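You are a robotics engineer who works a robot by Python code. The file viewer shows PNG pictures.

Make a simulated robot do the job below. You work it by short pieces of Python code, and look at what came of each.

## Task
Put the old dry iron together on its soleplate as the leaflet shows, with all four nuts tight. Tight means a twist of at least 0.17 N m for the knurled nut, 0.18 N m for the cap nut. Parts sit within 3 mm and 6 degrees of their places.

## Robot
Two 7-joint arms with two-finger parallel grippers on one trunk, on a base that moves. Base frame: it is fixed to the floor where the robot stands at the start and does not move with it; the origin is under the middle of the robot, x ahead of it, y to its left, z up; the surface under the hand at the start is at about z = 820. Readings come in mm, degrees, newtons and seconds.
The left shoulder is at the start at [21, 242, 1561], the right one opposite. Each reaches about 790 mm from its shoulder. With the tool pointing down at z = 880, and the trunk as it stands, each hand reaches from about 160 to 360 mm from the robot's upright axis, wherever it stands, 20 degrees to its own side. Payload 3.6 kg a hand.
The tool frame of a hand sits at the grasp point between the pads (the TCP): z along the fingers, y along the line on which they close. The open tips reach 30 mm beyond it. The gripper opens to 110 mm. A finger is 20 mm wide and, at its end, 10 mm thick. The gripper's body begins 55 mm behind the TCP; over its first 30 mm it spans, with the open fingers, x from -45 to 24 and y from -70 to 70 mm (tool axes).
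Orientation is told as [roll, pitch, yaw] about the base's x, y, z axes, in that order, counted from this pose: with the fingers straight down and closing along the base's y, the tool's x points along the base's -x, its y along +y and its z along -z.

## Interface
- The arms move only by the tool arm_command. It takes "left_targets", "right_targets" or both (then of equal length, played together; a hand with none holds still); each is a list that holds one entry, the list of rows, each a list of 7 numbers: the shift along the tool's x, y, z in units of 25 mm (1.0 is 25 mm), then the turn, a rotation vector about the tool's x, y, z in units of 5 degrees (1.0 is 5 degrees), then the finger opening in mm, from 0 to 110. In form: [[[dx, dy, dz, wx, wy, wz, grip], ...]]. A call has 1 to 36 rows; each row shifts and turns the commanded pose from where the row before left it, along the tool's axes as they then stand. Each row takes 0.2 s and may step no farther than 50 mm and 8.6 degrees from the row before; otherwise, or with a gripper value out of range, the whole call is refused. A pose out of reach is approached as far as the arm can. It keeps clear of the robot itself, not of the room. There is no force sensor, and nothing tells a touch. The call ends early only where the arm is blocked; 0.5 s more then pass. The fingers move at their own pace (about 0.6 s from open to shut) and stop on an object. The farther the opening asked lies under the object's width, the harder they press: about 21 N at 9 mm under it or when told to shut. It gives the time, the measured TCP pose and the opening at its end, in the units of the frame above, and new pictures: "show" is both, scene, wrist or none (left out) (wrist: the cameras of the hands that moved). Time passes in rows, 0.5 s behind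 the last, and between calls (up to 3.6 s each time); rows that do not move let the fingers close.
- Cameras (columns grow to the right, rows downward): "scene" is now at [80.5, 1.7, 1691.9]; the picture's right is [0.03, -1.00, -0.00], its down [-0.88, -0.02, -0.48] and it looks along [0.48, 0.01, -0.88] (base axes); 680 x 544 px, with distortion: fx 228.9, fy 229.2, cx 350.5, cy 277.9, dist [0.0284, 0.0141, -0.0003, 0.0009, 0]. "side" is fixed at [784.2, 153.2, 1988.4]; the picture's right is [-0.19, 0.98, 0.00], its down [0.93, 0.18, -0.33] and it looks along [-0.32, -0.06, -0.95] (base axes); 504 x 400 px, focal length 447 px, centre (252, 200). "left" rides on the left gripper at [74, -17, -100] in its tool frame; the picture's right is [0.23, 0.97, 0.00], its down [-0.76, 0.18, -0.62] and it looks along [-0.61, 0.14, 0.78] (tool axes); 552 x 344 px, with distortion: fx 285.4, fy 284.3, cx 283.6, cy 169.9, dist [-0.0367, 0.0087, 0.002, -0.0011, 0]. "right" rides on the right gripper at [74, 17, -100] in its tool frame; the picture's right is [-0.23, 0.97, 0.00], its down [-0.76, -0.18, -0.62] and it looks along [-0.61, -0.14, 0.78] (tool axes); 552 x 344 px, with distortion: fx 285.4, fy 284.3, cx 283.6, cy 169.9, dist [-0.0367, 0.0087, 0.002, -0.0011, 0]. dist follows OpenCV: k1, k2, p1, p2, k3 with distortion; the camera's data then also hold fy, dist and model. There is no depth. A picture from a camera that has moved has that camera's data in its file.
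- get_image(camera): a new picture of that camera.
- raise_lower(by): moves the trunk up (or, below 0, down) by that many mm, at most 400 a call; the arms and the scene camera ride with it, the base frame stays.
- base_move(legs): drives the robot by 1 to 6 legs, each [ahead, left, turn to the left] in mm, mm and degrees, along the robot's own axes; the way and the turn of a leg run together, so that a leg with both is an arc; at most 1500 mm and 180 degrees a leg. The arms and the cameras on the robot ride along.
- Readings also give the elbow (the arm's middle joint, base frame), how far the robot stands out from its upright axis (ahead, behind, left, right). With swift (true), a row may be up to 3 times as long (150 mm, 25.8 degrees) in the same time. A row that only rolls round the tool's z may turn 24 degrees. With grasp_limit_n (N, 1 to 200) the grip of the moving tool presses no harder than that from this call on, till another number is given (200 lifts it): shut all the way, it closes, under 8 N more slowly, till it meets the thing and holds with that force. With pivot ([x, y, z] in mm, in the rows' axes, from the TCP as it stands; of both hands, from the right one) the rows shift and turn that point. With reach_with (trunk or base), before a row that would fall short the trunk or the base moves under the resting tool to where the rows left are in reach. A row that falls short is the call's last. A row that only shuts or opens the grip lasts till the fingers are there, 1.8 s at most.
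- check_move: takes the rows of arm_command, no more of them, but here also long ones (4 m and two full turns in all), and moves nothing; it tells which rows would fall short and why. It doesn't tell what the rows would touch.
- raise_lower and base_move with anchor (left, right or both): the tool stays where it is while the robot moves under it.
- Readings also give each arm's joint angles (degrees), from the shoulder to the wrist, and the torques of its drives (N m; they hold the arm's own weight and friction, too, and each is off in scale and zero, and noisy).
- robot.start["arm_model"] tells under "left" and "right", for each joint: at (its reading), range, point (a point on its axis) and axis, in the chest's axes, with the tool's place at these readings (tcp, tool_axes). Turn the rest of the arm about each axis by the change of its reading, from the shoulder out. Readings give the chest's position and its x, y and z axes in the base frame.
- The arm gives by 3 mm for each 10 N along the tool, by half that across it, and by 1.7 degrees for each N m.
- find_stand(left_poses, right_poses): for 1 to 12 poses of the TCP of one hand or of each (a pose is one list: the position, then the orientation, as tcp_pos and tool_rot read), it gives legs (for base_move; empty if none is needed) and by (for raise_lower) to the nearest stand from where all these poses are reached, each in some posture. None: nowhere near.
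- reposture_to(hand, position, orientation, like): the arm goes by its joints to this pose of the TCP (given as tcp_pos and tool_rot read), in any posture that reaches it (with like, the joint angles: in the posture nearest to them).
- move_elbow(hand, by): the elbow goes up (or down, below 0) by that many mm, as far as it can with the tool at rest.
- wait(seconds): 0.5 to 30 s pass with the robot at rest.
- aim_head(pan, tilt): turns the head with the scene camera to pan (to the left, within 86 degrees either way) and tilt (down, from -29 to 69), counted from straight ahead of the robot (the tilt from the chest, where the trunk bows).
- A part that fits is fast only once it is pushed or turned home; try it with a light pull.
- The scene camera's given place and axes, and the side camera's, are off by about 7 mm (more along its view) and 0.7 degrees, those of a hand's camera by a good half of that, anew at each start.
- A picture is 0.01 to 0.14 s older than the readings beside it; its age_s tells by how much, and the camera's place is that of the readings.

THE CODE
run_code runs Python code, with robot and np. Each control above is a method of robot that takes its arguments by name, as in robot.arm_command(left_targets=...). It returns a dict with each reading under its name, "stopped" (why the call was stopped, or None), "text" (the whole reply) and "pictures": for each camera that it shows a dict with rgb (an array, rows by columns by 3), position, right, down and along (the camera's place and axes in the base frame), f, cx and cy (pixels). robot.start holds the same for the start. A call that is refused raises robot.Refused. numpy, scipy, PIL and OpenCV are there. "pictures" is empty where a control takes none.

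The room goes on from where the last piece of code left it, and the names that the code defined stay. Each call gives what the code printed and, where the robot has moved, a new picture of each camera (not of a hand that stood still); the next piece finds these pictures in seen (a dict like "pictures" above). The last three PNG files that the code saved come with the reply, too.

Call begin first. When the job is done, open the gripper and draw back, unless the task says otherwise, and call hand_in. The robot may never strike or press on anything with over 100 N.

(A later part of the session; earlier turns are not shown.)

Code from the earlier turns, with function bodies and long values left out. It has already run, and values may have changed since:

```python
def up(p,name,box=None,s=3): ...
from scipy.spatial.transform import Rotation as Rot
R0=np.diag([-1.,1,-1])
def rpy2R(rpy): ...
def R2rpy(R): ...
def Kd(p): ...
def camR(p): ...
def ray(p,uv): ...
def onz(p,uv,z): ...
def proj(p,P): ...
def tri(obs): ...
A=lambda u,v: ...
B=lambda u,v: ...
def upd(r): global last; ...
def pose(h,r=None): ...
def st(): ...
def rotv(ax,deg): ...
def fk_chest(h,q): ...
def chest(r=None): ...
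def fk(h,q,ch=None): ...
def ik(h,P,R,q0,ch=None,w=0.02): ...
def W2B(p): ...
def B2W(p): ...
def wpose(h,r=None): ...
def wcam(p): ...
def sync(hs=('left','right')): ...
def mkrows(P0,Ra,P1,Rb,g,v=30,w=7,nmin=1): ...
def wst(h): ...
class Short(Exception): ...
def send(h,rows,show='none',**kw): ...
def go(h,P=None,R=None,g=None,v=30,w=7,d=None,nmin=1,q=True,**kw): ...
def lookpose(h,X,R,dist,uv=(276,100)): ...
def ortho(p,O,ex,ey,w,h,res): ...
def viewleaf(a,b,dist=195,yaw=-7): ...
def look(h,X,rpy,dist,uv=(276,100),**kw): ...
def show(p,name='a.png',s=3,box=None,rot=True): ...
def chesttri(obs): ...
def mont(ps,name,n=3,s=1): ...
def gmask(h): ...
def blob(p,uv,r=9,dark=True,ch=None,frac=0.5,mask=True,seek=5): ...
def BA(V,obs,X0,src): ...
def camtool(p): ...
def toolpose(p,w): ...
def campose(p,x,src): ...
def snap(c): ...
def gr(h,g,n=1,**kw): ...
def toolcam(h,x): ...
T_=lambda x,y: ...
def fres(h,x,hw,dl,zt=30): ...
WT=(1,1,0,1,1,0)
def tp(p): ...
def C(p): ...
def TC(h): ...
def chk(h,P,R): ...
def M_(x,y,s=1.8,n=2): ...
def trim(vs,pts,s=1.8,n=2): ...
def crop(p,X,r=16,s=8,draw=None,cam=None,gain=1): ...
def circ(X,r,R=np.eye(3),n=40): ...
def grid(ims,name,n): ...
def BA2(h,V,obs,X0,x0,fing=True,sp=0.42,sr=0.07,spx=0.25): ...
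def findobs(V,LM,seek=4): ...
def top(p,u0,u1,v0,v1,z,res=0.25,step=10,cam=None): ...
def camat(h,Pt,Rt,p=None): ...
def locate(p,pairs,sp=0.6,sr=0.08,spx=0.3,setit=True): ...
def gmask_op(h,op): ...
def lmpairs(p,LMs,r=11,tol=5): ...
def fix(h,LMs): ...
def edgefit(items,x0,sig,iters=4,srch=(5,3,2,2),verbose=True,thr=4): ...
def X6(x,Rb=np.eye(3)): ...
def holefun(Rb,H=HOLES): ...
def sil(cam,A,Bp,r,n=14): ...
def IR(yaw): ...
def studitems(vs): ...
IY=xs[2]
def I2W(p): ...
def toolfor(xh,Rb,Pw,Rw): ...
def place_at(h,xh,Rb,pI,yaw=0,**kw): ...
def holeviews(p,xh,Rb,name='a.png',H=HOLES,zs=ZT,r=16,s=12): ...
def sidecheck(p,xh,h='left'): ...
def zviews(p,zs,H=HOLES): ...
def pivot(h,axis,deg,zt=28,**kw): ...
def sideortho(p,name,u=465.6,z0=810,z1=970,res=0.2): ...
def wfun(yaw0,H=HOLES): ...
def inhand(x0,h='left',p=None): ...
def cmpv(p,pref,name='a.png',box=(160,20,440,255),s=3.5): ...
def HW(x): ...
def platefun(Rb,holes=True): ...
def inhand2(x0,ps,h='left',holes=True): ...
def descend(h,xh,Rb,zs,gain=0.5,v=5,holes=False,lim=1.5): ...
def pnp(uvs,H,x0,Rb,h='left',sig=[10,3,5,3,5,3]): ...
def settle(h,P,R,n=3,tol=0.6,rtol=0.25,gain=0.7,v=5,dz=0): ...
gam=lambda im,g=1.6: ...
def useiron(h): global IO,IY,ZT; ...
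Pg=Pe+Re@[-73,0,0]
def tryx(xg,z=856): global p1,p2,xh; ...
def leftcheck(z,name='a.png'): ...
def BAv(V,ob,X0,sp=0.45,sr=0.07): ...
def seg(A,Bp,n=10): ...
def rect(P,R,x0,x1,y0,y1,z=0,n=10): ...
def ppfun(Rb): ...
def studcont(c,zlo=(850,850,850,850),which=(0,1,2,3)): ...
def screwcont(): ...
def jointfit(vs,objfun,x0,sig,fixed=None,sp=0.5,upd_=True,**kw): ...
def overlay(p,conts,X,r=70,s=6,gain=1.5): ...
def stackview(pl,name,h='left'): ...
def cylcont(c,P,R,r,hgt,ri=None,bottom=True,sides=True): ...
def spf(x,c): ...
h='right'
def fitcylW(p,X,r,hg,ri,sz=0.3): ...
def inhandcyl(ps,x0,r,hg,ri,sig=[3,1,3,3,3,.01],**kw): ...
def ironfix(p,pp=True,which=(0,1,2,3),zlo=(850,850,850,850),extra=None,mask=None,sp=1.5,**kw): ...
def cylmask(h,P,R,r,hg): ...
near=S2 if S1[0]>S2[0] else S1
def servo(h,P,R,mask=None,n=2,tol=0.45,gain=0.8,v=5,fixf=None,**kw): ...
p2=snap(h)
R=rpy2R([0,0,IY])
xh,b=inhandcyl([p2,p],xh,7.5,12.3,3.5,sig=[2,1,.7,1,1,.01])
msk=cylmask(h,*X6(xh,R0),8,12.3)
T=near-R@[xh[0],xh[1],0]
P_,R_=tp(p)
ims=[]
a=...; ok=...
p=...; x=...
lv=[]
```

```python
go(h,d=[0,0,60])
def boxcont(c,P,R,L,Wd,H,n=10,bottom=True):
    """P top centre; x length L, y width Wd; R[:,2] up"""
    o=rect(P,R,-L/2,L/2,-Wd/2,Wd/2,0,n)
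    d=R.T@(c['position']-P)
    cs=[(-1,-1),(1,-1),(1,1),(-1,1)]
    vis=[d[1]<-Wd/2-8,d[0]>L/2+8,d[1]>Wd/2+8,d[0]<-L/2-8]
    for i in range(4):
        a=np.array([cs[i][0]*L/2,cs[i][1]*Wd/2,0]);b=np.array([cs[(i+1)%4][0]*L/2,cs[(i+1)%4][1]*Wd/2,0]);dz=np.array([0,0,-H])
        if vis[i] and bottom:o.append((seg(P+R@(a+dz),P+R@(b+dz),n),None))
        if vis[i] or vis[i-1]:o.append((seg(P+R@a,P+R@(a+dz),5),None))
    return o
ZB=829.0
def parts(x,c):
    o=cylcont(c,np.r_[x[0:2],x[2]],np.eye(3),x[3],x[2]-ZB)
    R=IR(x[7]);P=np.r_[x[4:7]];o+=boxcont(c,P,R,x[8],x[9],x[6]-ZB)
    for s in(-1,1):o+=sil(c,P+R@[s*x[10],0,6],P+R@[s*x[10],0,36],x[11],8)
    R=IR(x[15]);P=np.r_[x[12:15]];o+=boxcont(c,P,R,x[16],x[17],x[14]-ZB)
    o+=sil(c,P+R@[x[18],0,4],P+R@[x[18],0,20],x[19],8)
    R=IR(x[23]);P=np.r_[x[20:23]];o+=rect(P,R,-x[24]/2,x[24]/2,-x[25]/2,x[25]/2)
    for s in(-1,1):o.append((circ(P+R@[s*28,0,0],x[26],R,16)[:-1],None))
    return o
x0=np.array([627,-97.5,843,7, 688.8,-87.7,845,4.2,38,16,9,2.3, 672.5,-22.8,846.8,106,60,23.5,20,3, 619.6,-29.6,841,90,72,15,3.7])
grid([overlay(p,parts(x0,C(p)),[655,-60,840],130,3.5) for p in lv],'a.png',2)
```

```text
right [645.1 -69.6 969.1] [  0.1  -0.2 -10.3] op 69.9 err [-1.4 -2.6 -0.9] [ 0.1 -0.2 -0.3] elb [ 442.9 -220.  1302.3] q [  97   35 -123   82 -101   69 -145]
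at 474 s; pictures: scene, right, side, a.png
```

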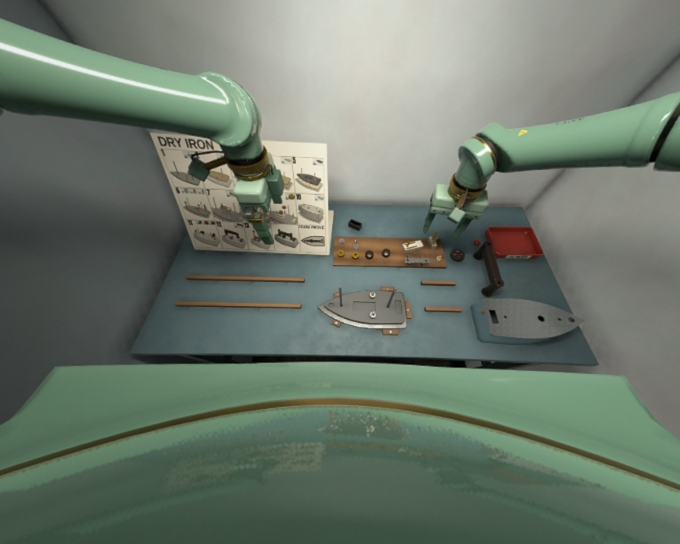

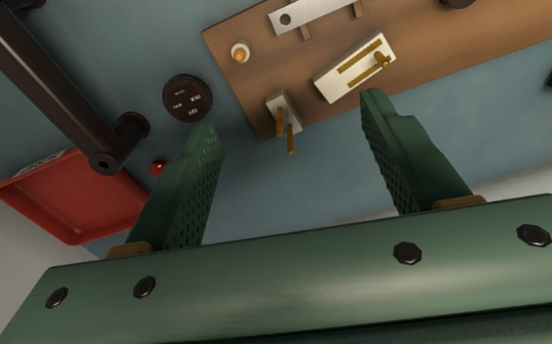

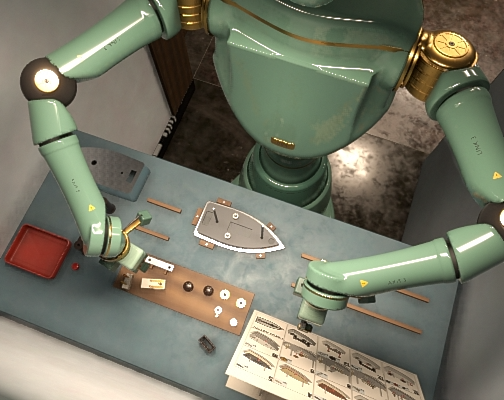

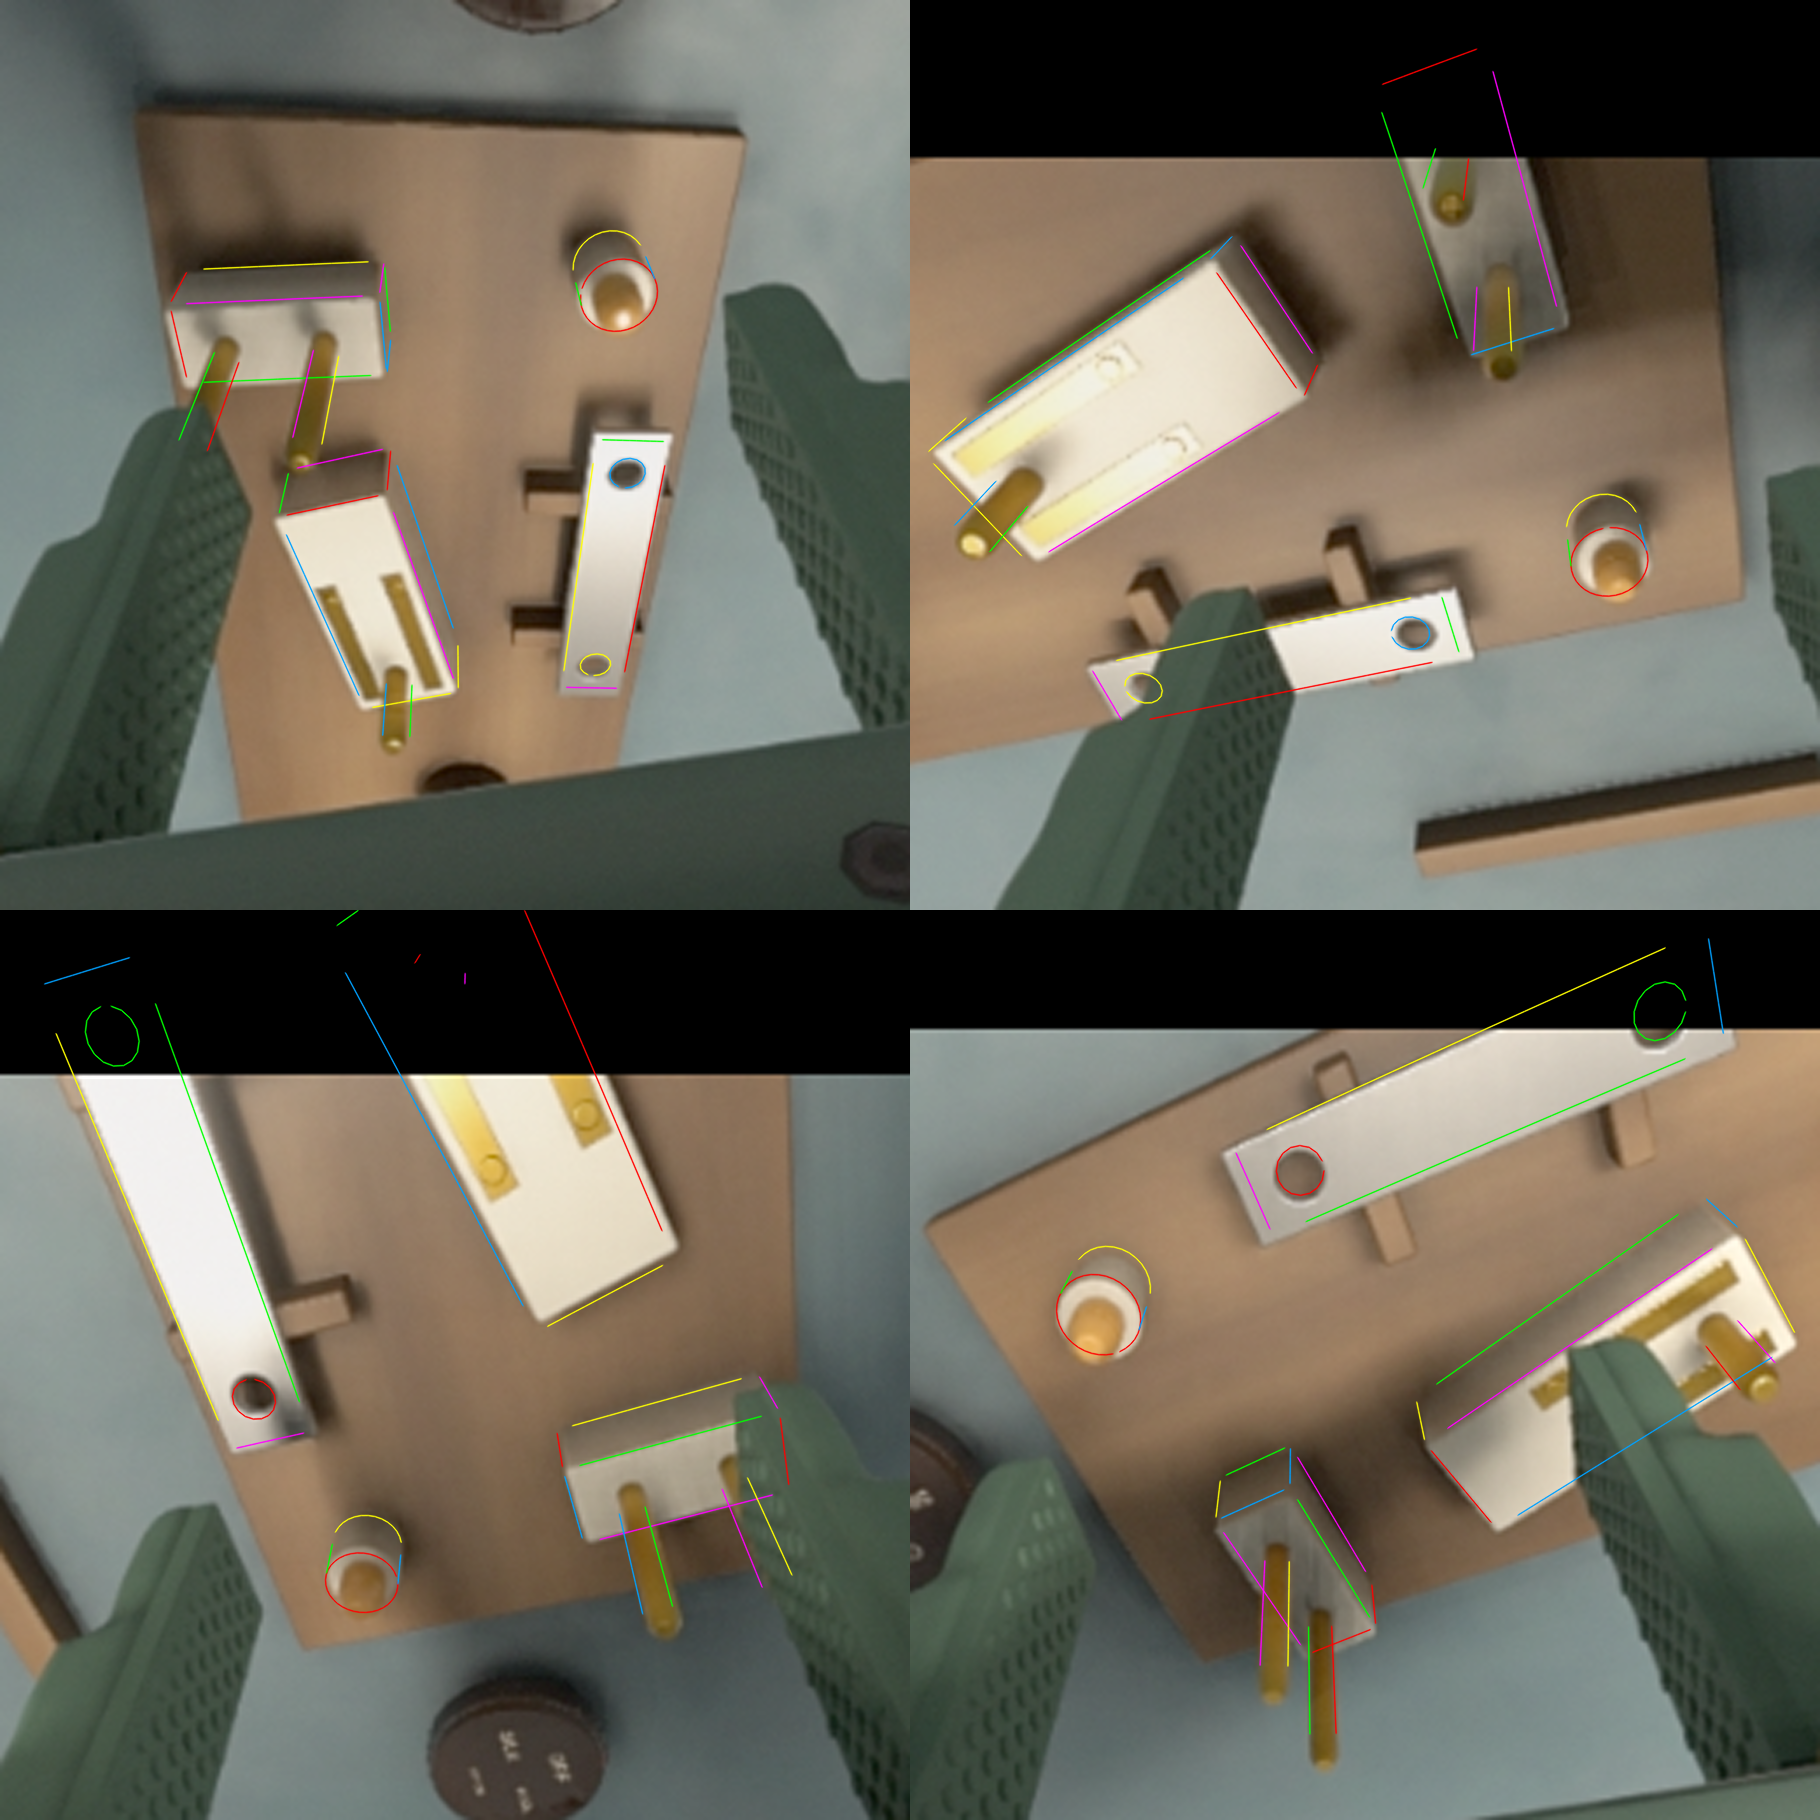

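```python
def boxcont(c,P,R,L,Wd,H,n=10,bottom=True,P0=None,R0_=None):
    o=rect(P,R,-L/2,L/2,-Wd/2,Wd/2,0,n)
    d=(R if R0_ is None else R0_).T@(c['position']-(P if P0 is None else P0))
    cs=[(-1,-1),(1,-1),(1,1),(-1,1)]
    L0,W0=round(L/4)*4,round(Wd/4)*4
    vis=[d[1]<-W0/2-12,d[0]>L0/2+12,d[1]>W0/2+12,d[0]<-L0/2-12]
    for i in range(4):
        a=np.array([cs[i][0]*L/2,cs[i][1]*Wd/2,0]);b=np.array([cs[(i+1)%4][0]*L/2,cs[(i+1)%4][1]*Wd/2,0]);dz=np.array([0,0,-H])
        if vis[i] and bottom:o.append((seg(P+R@(a+dz),P+R@(b+dz),n),None))
        if vis[i] or vis[i-1]:o.append((seg(P+R@a,P+R@(a+dz),5),None))
    return o
def parts(x,c):
    o=cylcont(c,np.r_[x[0:2],x[2]],np.eye(3),x[3],x[2]-x[27])
    R=IR(x[7]);P=np.r_[x[4:7]];o+=boxcont(c,P,R,x[8],x[9],x[6]-x[27],P0=x0[4:7],R0_=IR(x0[7]))
    for s in(-1,1):o+=sil(c,P+R@[s*x[10],0,6],P+R@[s*x[10],0,36],x[11],8)
    R=IR(x[15]);P=np.r_[x[12:15]];o+=boxcont(c,P,R,x[16],x[17],x[14]-x[27],P0=x0[12:15],R0_=IR(x0[15]))
    o+=sil(c,P+R@[x[18],0,4],P+R@[x[18],0,20],x[19],8)
    R=IR(x[23]);P=np.r_[x[20:23]];o+=rect(P,R,-x[24]/2,x[24]/2,-x[25]/2,x[25]/2)
    for s in(-1,1):o.append((circ(P+R@[s*28,0,0],x[26],R,16)[:-1],None))
    return o
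x0=np.r_[x0[:27],829];x0[24]=75;x0[25]=16
sg=np.r_[2,2,2,1, 2,2,2,3,1,1,1,.5, 2,2,2,3,1,1,1,.5, 2,2,2,3,2,1,.5,1]
xP=jointfit(lv,parts,x0,sg,srch=(3,2,1.5,1.5))
print('lamp',xP[:4],'term',xP[4:12],'thermo',xP[12:20],'strap',xP[20:27],xP[27])
grid([overlay(p,parts(xP,C(p)),np.r_[xP[:2],842],28,8) for p in lv]+[overlay(p,parts(xP,C(p)),np.r_[xP[4:6],850],56,4) for p in lv],'a.png',4)
```

```text
Traceback (most recent call last):
  File "code93", line 23, in <module>
    xP=jointfit(lv,parts,x0,sg,srch=(3,2,1.5,1.5))
  File "code75", line 20, in jointfit
    x=edgefit(its,np.r_[x0,np.zeros(3*len(vs))],np.r_[sig,np.full(3*len(vs),sp)],verbose=False,**kw)
  File "code29", line 31, in edgefit
    s=least_squares(f,x,loss='cauchy',f_scale=1.2,x_scale=sig);x=s.x
  File "code29", line 29, in f
    q=proj(cam,np.vstack([a for a,_ in fun(x)]));r.append(((q-t)*n).sum(1)[ok]/0.5)
                                                            ~^~
ValueError: operands could not be broadcast together with shapes (302,2) (282,2)
at 474 s; pictures: none, as the robot has not moved
```

```python
def boxcont(c,P,R,L,Wd,H,n=10,bottom=True,ref=None):
    o=rect(P,R,-L/2,L/2,-Wd/2,Wd/2,0,n)
    P0,Rr,L0,W0=ref or (P,R,L,Wd)
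    d=Rr.T@(c['position']-P0)
    cs=[(-1,-1),(1,-1),(1,1),(-1,1)]
    vis=[d[1]<-W0/2-12,d[0]>L0/2+12,d[1]>W0/2+12,d[0]<-L0/2-12]
    for i in range(4):
        a=np.array([cs[i][0]*L/2,cs[i][1]*Wd/2,0]);b=np.array([cs[(i+1)%4][0]*L/2,cs[(i+1)%4][1]*Wd/2,0]);dz=np.array([0,0,-H])
        if vis[i] and bottom:o.append((seg(P+R@(a+dz),P+R@(b+dz),n),None))
        if vis[i] or vis[i-1]:o.append((seg(P+R@a,P+R@(a+dz),5),None))
    return o
x00=x0.copy()
def parts(x,c):
    o=cylcont(c,np.r_[x[0:2],x[2]],np.eye(3),x[3],x[2]-x[27])
    R=IR(x[7]);P=np.r_[x[4:7]];o+=boxcont(c,P,R,x[8],x[9],x[6]-x[27],ref=(x00[4:7],IR(x00[7]),38,16))
    for s in(-1,1):o+=sil(c,P+R@[s*x[10],0,6],P+R@[s*x[10],0,36],x[11],8)
    R=IR(x[15]);P=np.r_[x[12:15]];o+=boxcont(c,P,R,x[16],x[17],x[14]-x[27],ref=(x00[12:15],IR(x00[15]),60,24))
    o+=sil(c,P+R@[x[18],0,4],P+R@[x[18],0,20],x[19],8)
    R=IR(x[23]);P=np.r_[x[20:23]];o+=rect(P,R,-x[24]/2,x[24]/2,-x[25]/2,x[25]/2)
    for s in(-1,1):o.append((circ(P+R@[s*28,0,0],x[26],R,16)[:-1],None))
    return o
xP=jointfit(lv,parts,x0,sg,srch=(3,2,1.5,1.5))
print('lamp',xP[:4],'term',xP[4:12],'thermo',xP[12:20],'strap',xP[20:27],xP[27])
grid([overlay(p,parts(xP,C(p)),np.r_[xP[:2],842],28,8) for p in lv]+[overlay(p,parts(xP,C(p)),np.r_[xP[4:6],850],56,4) for p in lv],'a.png',4)
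```

```text
jointfit [627.58, -97.8, 842.56, 6.86, 689.2, -87.97, 846.28, 4.68, 37.71, 15.83, 8.99, 2.43, 673.17, -22.87, 846.46, 106.24, 59.68, 23.76, 20.0, 2.85, 620.03, -29.81, 841.24, 89.66, 75.58, 15.53, 3.79, 829.6] views [-0.1, -0.1, -0.7, 0.7, 0.8, 0.1, -0.0, -1.1, 0.2, -0.3, 0.1, -0.1]
lamp [627.6 -97.8 842.6   6.9] term [689.2 -88.  846.3   4.7  37.7  15.8   9.    2.4] thermo [673.2 -22.9 846.5 106.2  59.7  23.8  20.    2.9] strap [620.  -29.8 841.2  89.7  75.6  15.5   3.8] 829.5952568411645
at 474 s; pictures: a.png
```

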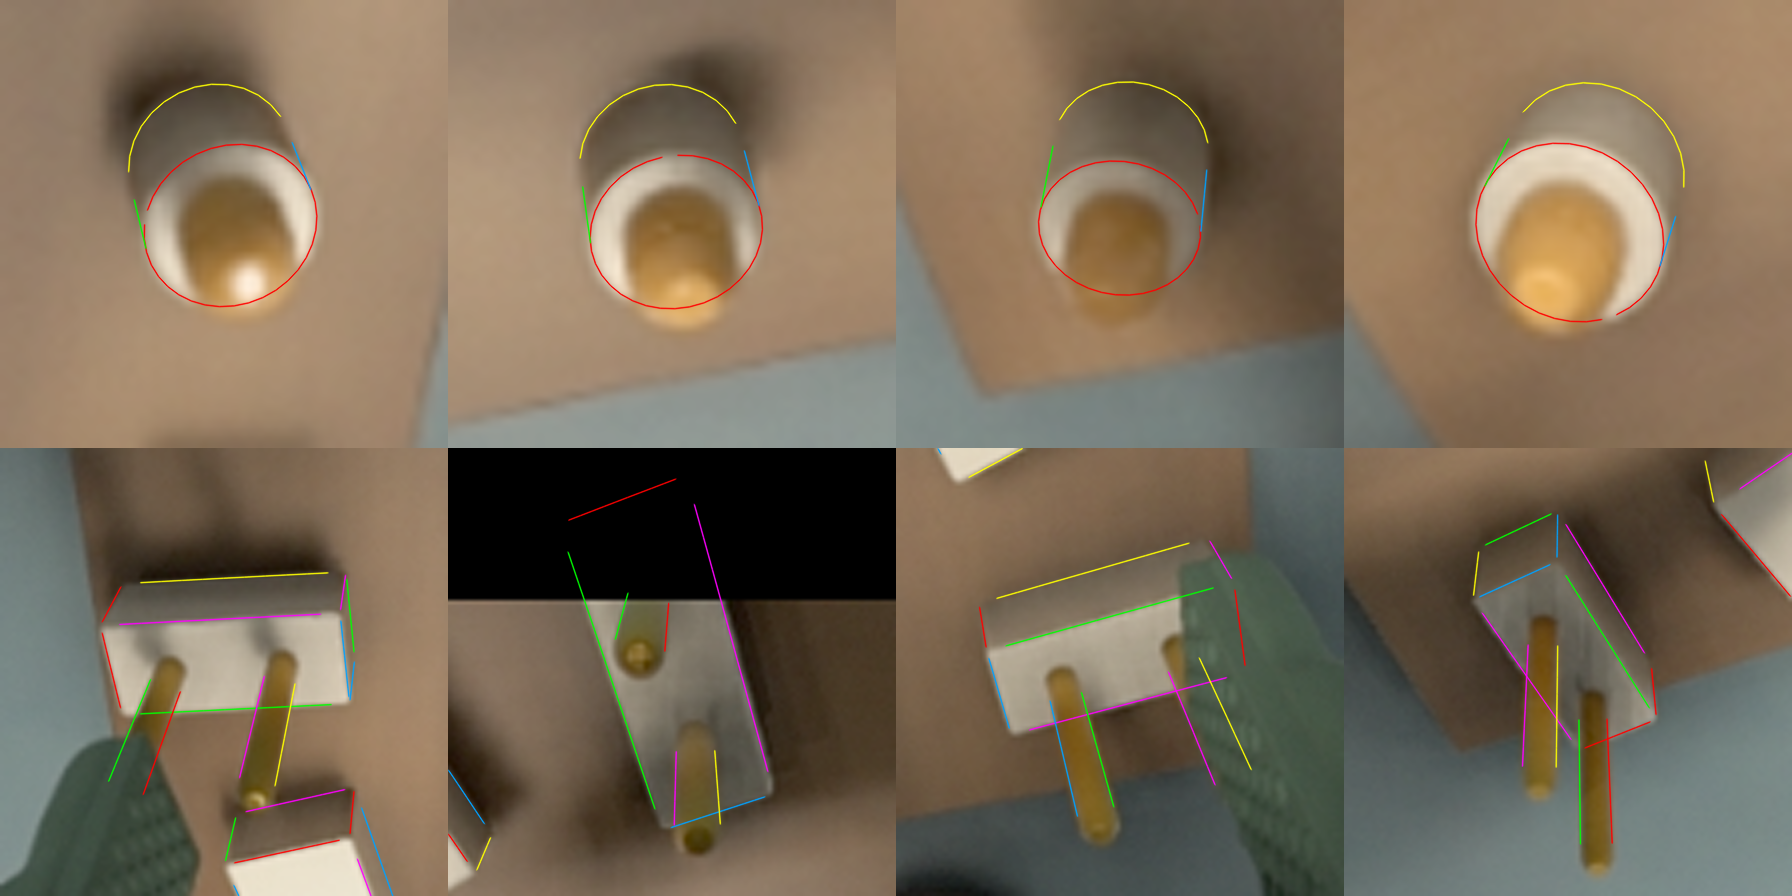

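```python
print([ (j['range']) for j in robot.start['arm_model']['right']['joints']] if 'joints' in robot.start['arm_model']['right'] else robot.start['arm_model']['right'].keys())
def RT(yaw,tilt=0):return rpy2R([0,0,yaw])@rotv([0,1,0],tilt)
LP=I2W([27.2,0,0]);print(LP)
go(h,[630,-98,990],[0,0,-130],g=26,w=10,q=False)
go(h,[630,-98,990],[0,0,-255],w=10)
print(chk(h,LP+[0,0,1020],RT(100,7))['text'][:400])
print(chk(h,LP+[0,0,877],RT(100,7))['text'][:400])
R=RT(100,7)
LT=np.r_[xP[:3]]
Pg=LT-R@[2,0,22]
p=settle(h,Pg+[0,0,28],R,n=2,v=15)
x=fitcylW(p,LT,6.9,13,None)
up(overlay(p,cylcont(C(p),x,np.eye(3),6.9,13),x,60,6),'a.png',None,1);wst(h)
```

```text
dict_keys(['at', 'range', 'point', 'axis', 'slides', 'tcp', 'tool_axes'])
[466.5 222.9   0. ]
Traceback (most recent call last):
  File "code95", line 4, in <module>
    go(h,[630,-98,990],[0,0,-130],g=26,w=10,q=False)
    ~~^^^^^^^^^^^^^^^^^^^^^^^^^^^^^^^^^^^^^^^^^^^^^^
  File "code8", line 43, in go
    r=send(h,mkrows(P0,Ra,P,R,grip[h],v,w,nmin),**kw)
  File "code8", line 31, in send
    r=upd(robot.arm_command(**{h+'_targets':[rows[i:i+36]]},show=show if i+36>=len(rows) else 'none',**kw))
          ~~~~~~~~~~~~~~~~~^^^^^^^^^^^^^^^^^^^^^^^^^^^^^^^^^^^^^^^^^^^^^^^^^^^^^^^^^^^^^^^^^^^^^^^^^^^^^^^
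Refused: row 1 steps farther than a row can; nothing moved
at 474 s; pictures: scene, side
```

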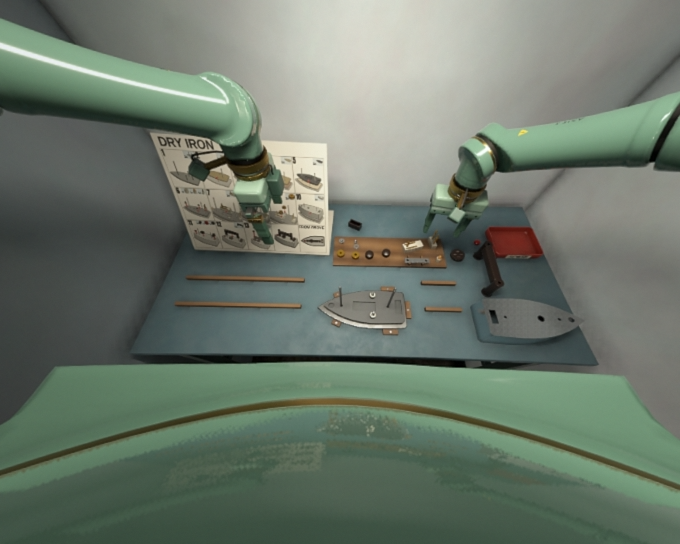

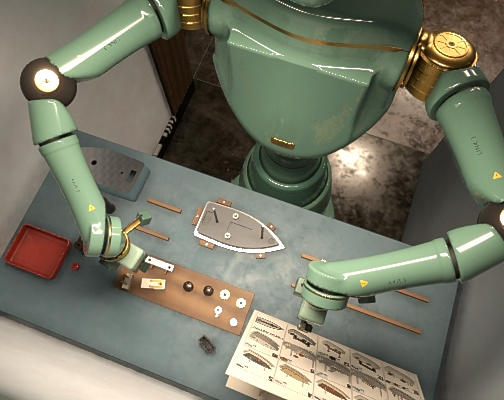

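```python
print(robot.start['arm_model']['right']['range'])
go(h,[630,-98,990],[0,0,-130],g=26,w=8,q=False)
go(h,[630,-98,990],[0,0,-255],w=8)
print(chk(h,LP+[0,0,1020],RT(100,7))['text'][:400])
print(chk(h,LP+[0,0,877],RT(100,7))['text'][:400])
R=RT(100,7)
LT=np.r_[xP[:3]]
Pg=LT-R@[2,0,22]
p=settle(h,Pg+[0,0,28],R,n=2,v=15)
x=fitcylW(p,LT,6.9,13,None)
up(overlay(p,cylcont(C(p),x,np.eye(3),6.9,13),x,60,6),'a.png',None,1);wst(h)
```

```text
[[-66.0, 170.0], [-23.0, 147.0], [-147.0, 147.0], [2.0, 144.0], [-164.0, 164.0], [-164.0, 164.0], [-172.0, 172.0]]
right [ 628.9 -100.9  992. ] [  0.    0.1 104.6] op 26.1 err [-1.1 -2.9  2. ] [-0.1 -0.  -0.4] elb [ 410.5 -267.5 1277.9] q [  89   45 -106   88 -117   84   95]
every row is in reach
every row is in reach
 settle [-0.87, -1.0, -0.13] [0.36, -0.22, 0.14]
 settle [-0.21, 0.42, 0.98] [-0.28, 0.33, 0.1]
cyl W [627.76, -96.52, 840.02] tool [-2.82, -0.88, 53.17]
right [627.3 -94.  892.5] [  0.4   7.3 100.1] op 26.1 err [ 0.5 -0.8  0.3] [-0.4  0.3  0.1] elb [ 427.5 -225.1 1227.2] q [  78   36 -109   78 -125   76  107]
at 483 s; pictures: scene, right, side, a.png
```

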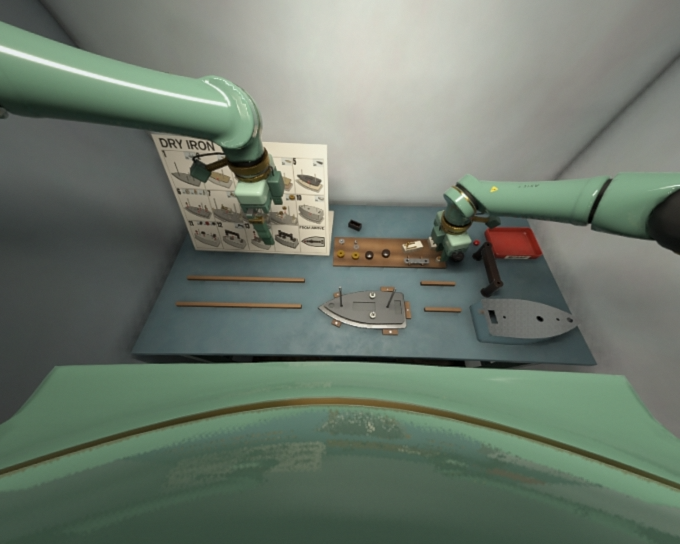

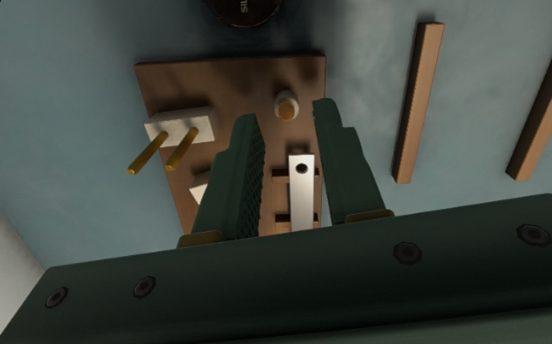

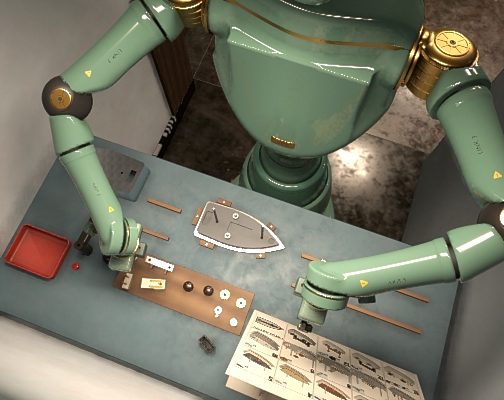

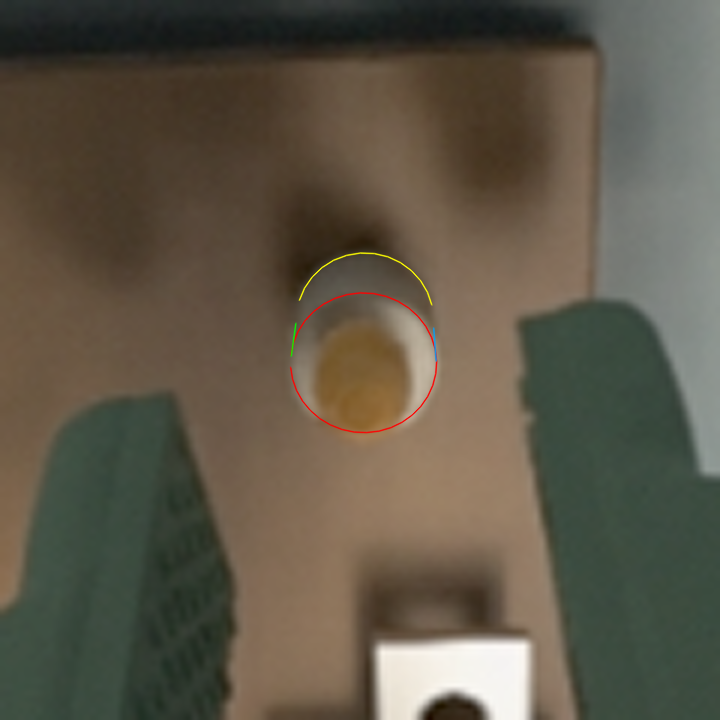

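```python
def mkfix(fun,sp=1.5):
    def f(p,mask=None,**kw):
        c=C(p);fx=fun(c);m=gmask_op(p['hand'],p['op'])
        if mask is not None:m=m|mask
        x=edgefit([(p['rgb'],c,m,lambda x:[(a-x[:3],po) for a,po in fx])],np.zeros(3),[sp]*3,verbose=False,**kw)
        P,R=tp(p);p['tp',WT]=(P+x,R);print('fix',x.round(2).tolist(),'tool-cmd',(P+x-p['cmd'][0]).round(2).tolist(),np.degrees(Rot.from_matrix(R@p['cmd'][1].T).as_rotvec()).round(2).tolist());return fx
    return f
partfix=mkfix(lambda c:parts(xP,c))
p=servo(h,Pg+[0,0,14],R,n=2,fixf=partfix,srch=(3,2,1.5,1.5))
p=servo(h,Pg,R,n=2,fixf=partfix,srch=(3,2,1.5,1.5))
P_,R_=tp(p);xl0=R_.T@(LT-P_);print('lamp top in tool',xl0)
a=overlay(p,p['fx'],LT,90,4)
gr(h,0,grasp_limit_n=200);p1=snap(h)
go(h,d=[0,0,20],v=5);go(h,d=[0,0,40],v=15);p2=snap(h)
Rl=R.T@np.eye(3)
def inhandcyl(ps,x0,r,hg,ri,sig=[3,1,3,3,3,.01],Rb=R0,**kw):
    h=ps[0]['hand'];c=TC(h)
    fun=lambda x:cylcont(c,*X6(x,Rb),r,hg,ri,**kw)
    x=edgefit([(p['rgb'],c,gmask_op(h,p['op']),fun) for p in ps],x0,sig,srch=(3,2,1.5,1.5))
    return x,crop(ps[-1],x[:3],45,8,[a for a,_ in fun(x)],cam=c,gain=1.3)
xh,b=inhandcyl([p2],np.r_[xl0[0],0,xl0[2],0,0,0],6.9,13,None,sig=[2,.5,.3,.5,.5,.01],Rb=Rl)
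grid([a,b],'a.png',2)
```

```text
fix [0.67, 0.22, 0.47] tool-cmd [-0.61, -0.66, 1.56] [-0.22, 0.35, 0.14]
fix [0.6, 0.49, -0.15] tool-cmd [-0.03, 0.09, 0.82] [-0.32, -0.17, -0.3]
fix [0.07, -0.2, 0.38] tool-cmd [0.33, 0.05, 0.88] [-0.2, -0.04, -0.34]
lamp top in tool [ 1.8  0.3 22.9]
opening 12.9
right [625.9 -94.  886. ] [-0.1  7.2 99.7] op 12.8 err [-0.8 -0.8  1.8] [-0.2 -0.1 -0.3] elb [ 427.3 -226.3 1222.1] q [  77   36 -109   77 -126   75  108]
right [625.9 -94.6 924.9] [ 0.   7.3 99.7] op 12.8 err [-0.8 -1.4  0.7] [-0.3 -0.1 -0.3] elb [ 424.8 -236.  1248.2] q [  82   39 -109   83 -125   80  107]
edgefit [2.3, 0.05, 22.84, 0.05, 0.03, 0.0] n 22 med 0.08 sd [0.17, 0.15, 0.29, 0.47, 0.39, 0.01]
at 489 s; pictures: scene, right, side, a.png
```

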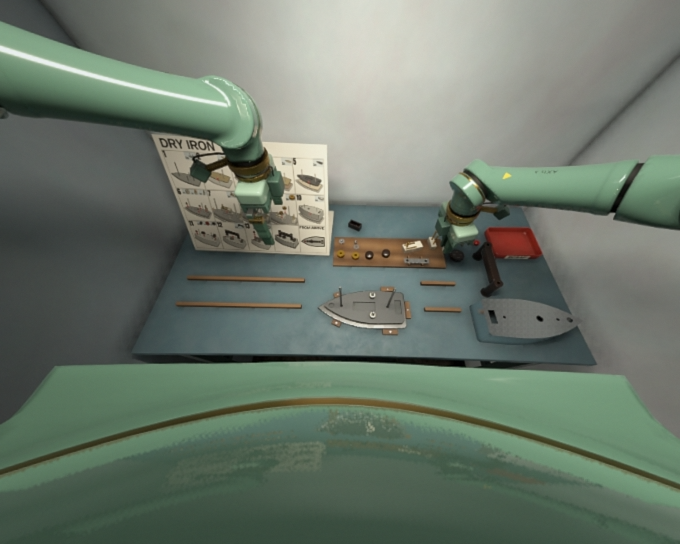

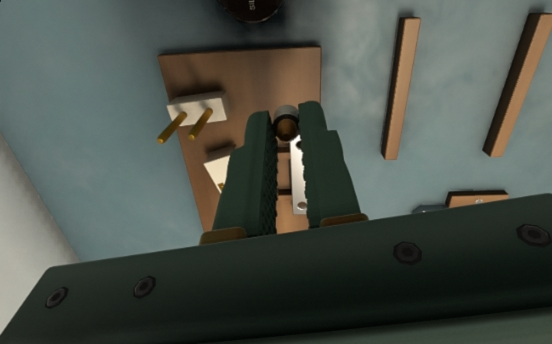

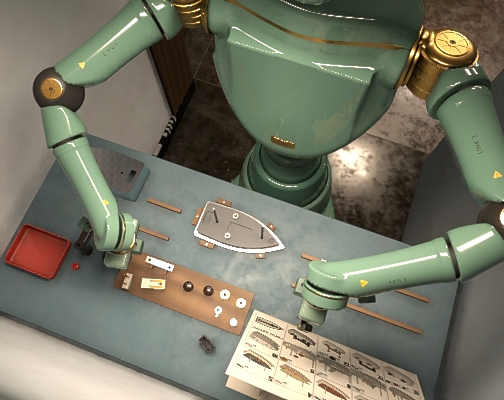

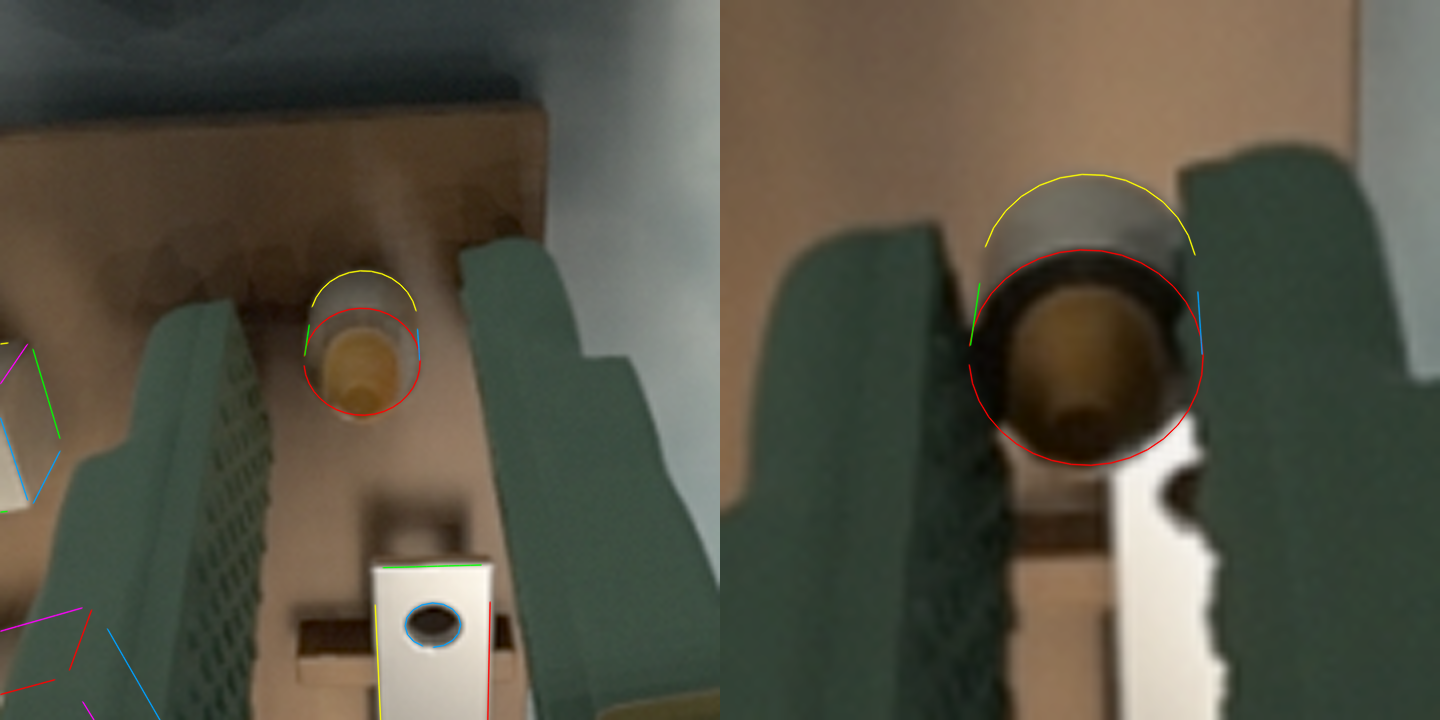

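```python
go(h,[627,-94,1025],v=20,q=False)
go(h,LP+[0,15,1025],v=20)
for yw in (90,85,80):print(yw,chk(h,LP+[0,5,880],RT(yw,7))['text'][:200])
p=snap(h);x2,b=inhandcyl([p],xh,6.9,13,None,sig=[2,.5,.3,.5,.5,.01],Rb=Rl);up(b,'b.png',None,.6)
```

```text
right [ 468.   236.1 1026.5] [ 0.   7.2 99.7] op 12.8 err [ 1.5 -1.8  1.5] [-0.2 -0.  -0.3] elb [ 479.4  -23.8 1274.8] q [  89   -3 -102   96 -128  104  148]
90 every row is in reach
85 every row is in reach
80 every row is in reach
edgefit [2.84, 0.25, 22.98, -0.04, -0.12, -0.0] n 22 med 0.1 sd [0.2, 0.17, 0.36, 0.48, 0.42, 0.01]
at 495 s; pictures: scene, right, side, b.png
```

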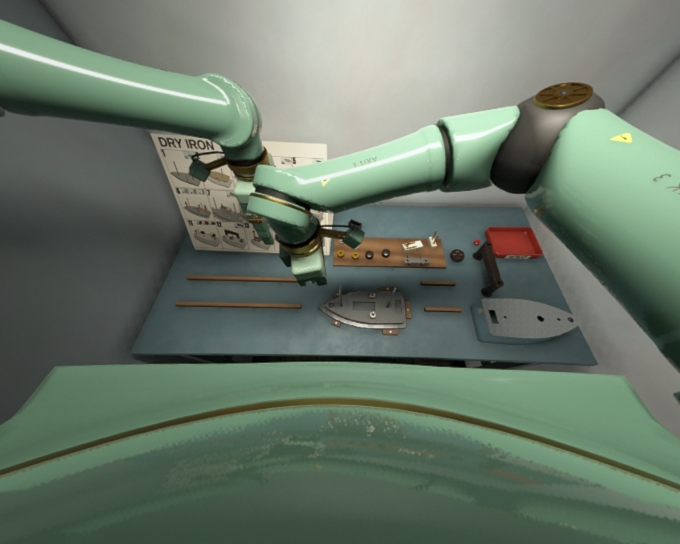

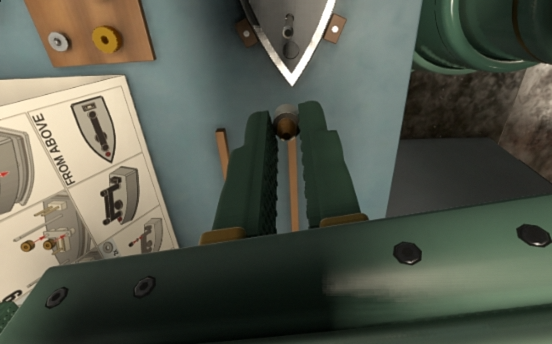

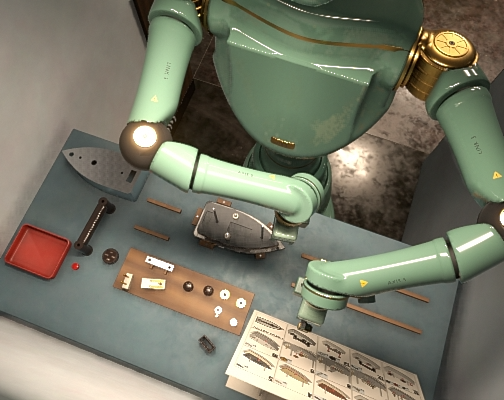

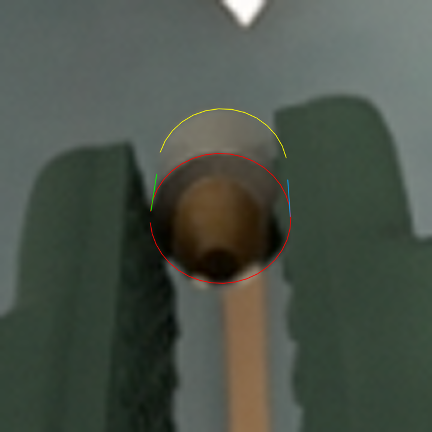

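```python
go('left',[590,430,1070])
R=RT(86,7)
go(h,LP+[0,12,1000],R,v=20,q=False)
go(h,LP+[0,8,930],R,v=15)
p=snap(h);xh,b=inhandcyl([p],x2,6.9,13,None,sig=[2,.5,.3,1,1,.01],Rb=Rl)
Ph,Rh=X6(xh,Rl);Bh=Ph-Rh[:,2]*13;print('bottom in tool',Bh)
msk=cylmask(h,Ph,Rh,7.5,13)
def Tl(z,d=(0,0)):return LP+[d[0],d[1],z]-R@Bh
p=servo(h,Tl(866),R,msk,n=2)
grid([overlay(p,p['fx'],LP+[0,0,850],90,4),b],'a.png',2)
```

```text
left [ 590.7  432.2 1071.3] [  0.1  -0.3 -90. ] op 110.0 err [0.7 2.2 1.3] [-0.3 -0.1  0. ] elb [ 401.9  635.3 1342.9] q [ 106   48 -115  103  120  -86  -13]
right [467.8 230.7 929. ] [ 0.1  7.3 86. ] op 12.8 err [ 1.3 -0.2 -1. ] [-0.3  0.1 -0. ] elb [ 466.2  -22.4 1205.8] q [  76   -3 -107   87 -135   97  159]
edgefit [2.83, 0.21, 23.07, 0.16, -0.12, 0.0] n 22 med 0.1 sd [0.18, 0.17, 0.32, 0.82, 0.54, 0.01]
bottom in tool [ 1.2  0.2 36. ]
ironfix [0.33, 0.17, -1.01] tool-cmd [1.91, 0.29, -0.63] [-0.36, 0.1, 0.04]
ironfix [0.9, -0.43, 0.3] tool-cmd [-0.03, -0.47, -0.21] [0.15, 0.09, -0.5]
code23:24: RuntimeWarning: invalid value encountered in cast
  else:cv2.polylines(w,[(q*16).round().astype(np.int32)],False,col,1,cv2.LINE_AA,4)
at 500 s; pictures: scene, right, left, side, a.png
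```

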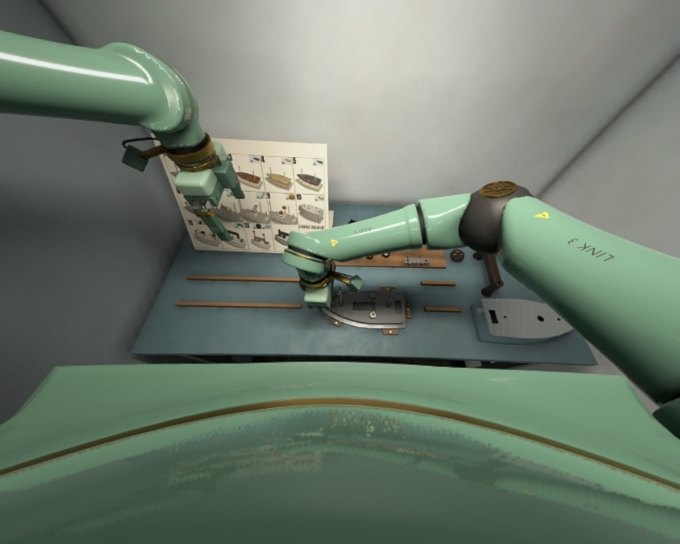

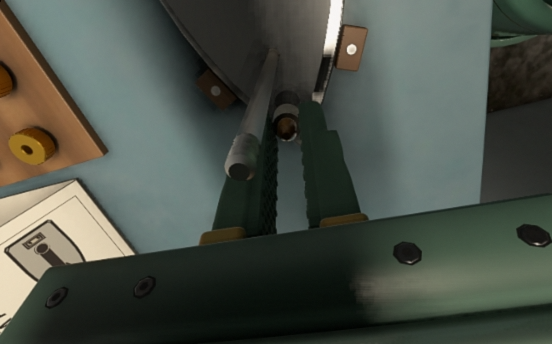

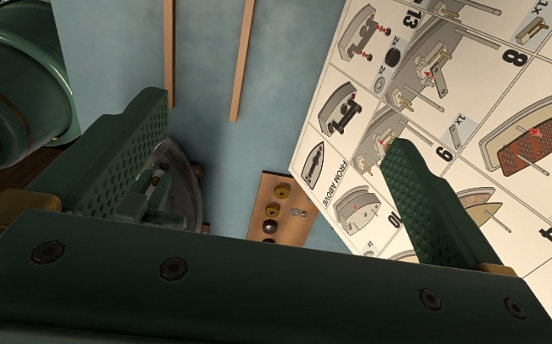

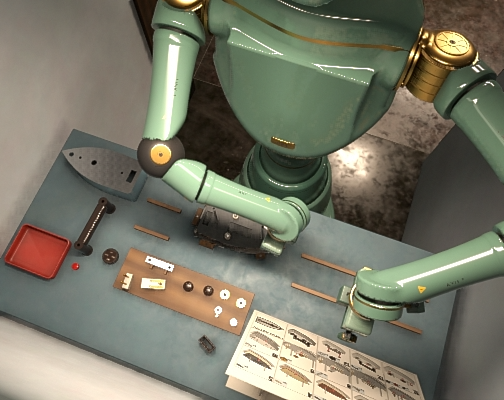

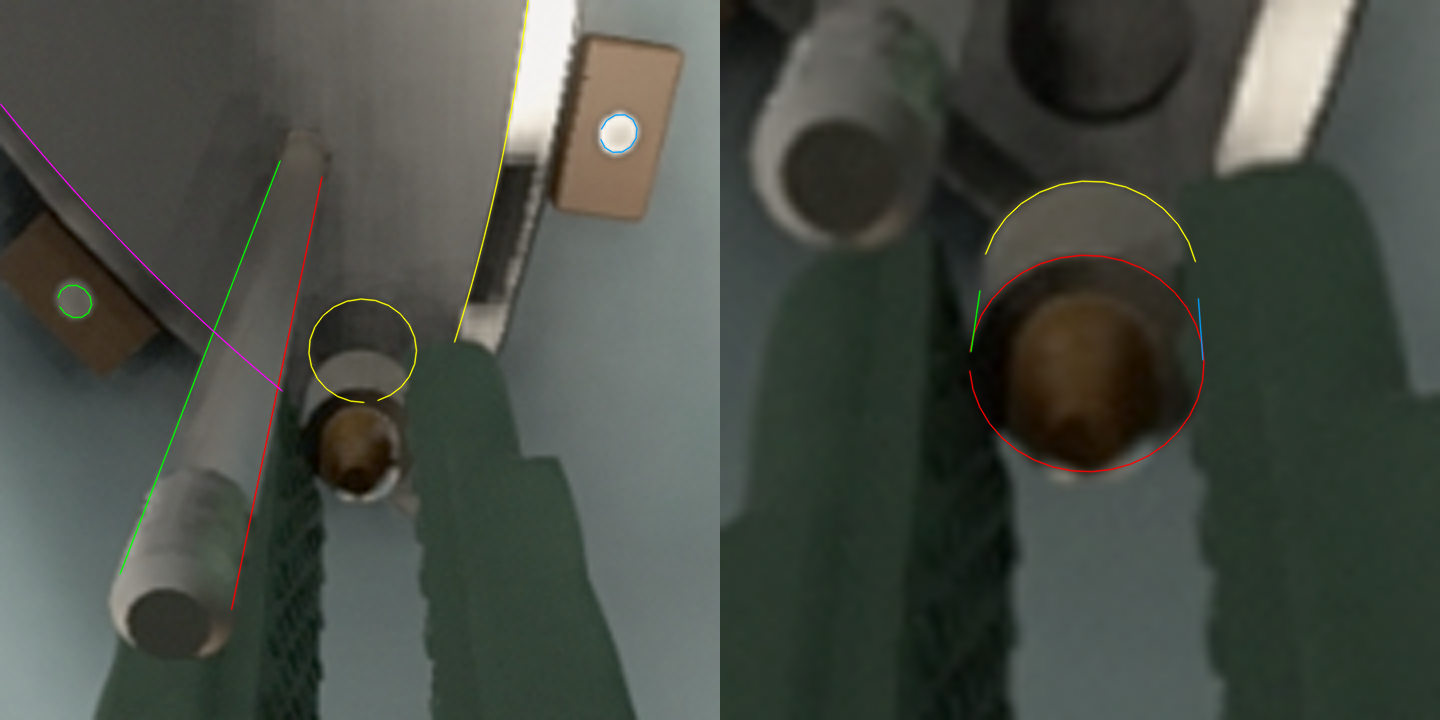

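```python
import warnings;warnings.filterwarnings('ignore')
p=servo(h,Tl(854),R,msk,n=2,tol=0.3)
p=servo(h,Tl(848),R,msk,n=2,tol=0.3)
x2,b=inhandcyl([p],xh,6.9,13,None,sig=[2,.5,.3,1,1,.01],Rb=Rl)
P_,R_=tp(p);print('lamp bottom W',(P_+R_@Bh).round(2),LP.round(2))
grid([overlay(p,p['fx'],LP+[0,0,850],45,8,gain=2),b],'a.png',2)
```

```text
ironfix [0.07, -0.25, -0.75] tool-cmd [-0.4, -0.18, 0.16] [0.21, -0.36, -0.06]
ironfix [0.49, 0.44, -0.89] tool-cmd [0.35, 0.21, 0.51] [-0.2, 0.09, -0.01]
ironfix [0.09, -0.03, -0.73] tool-cmd [-0.19, -0.09, 0.69] [-0.24, 0.04, 0.05]
ironfix [0.03, 0.07, -0.63] tool-cmd [-0.08, -0.08, 0.58] [-0.3, 0.04, 0.05]
edgefit [2.81, 0.3, 23.07, 0.41, -0.11, 0.0] n 22 med 0.12 sd [0.17, 0.16, 0.29, 0.83, 0.54, 0.01]
lamp bottom W [466.4 222.6 848.6] [466.5 222.9   0. ]
at 503 s; pictures: scene, right, side, a.png
```

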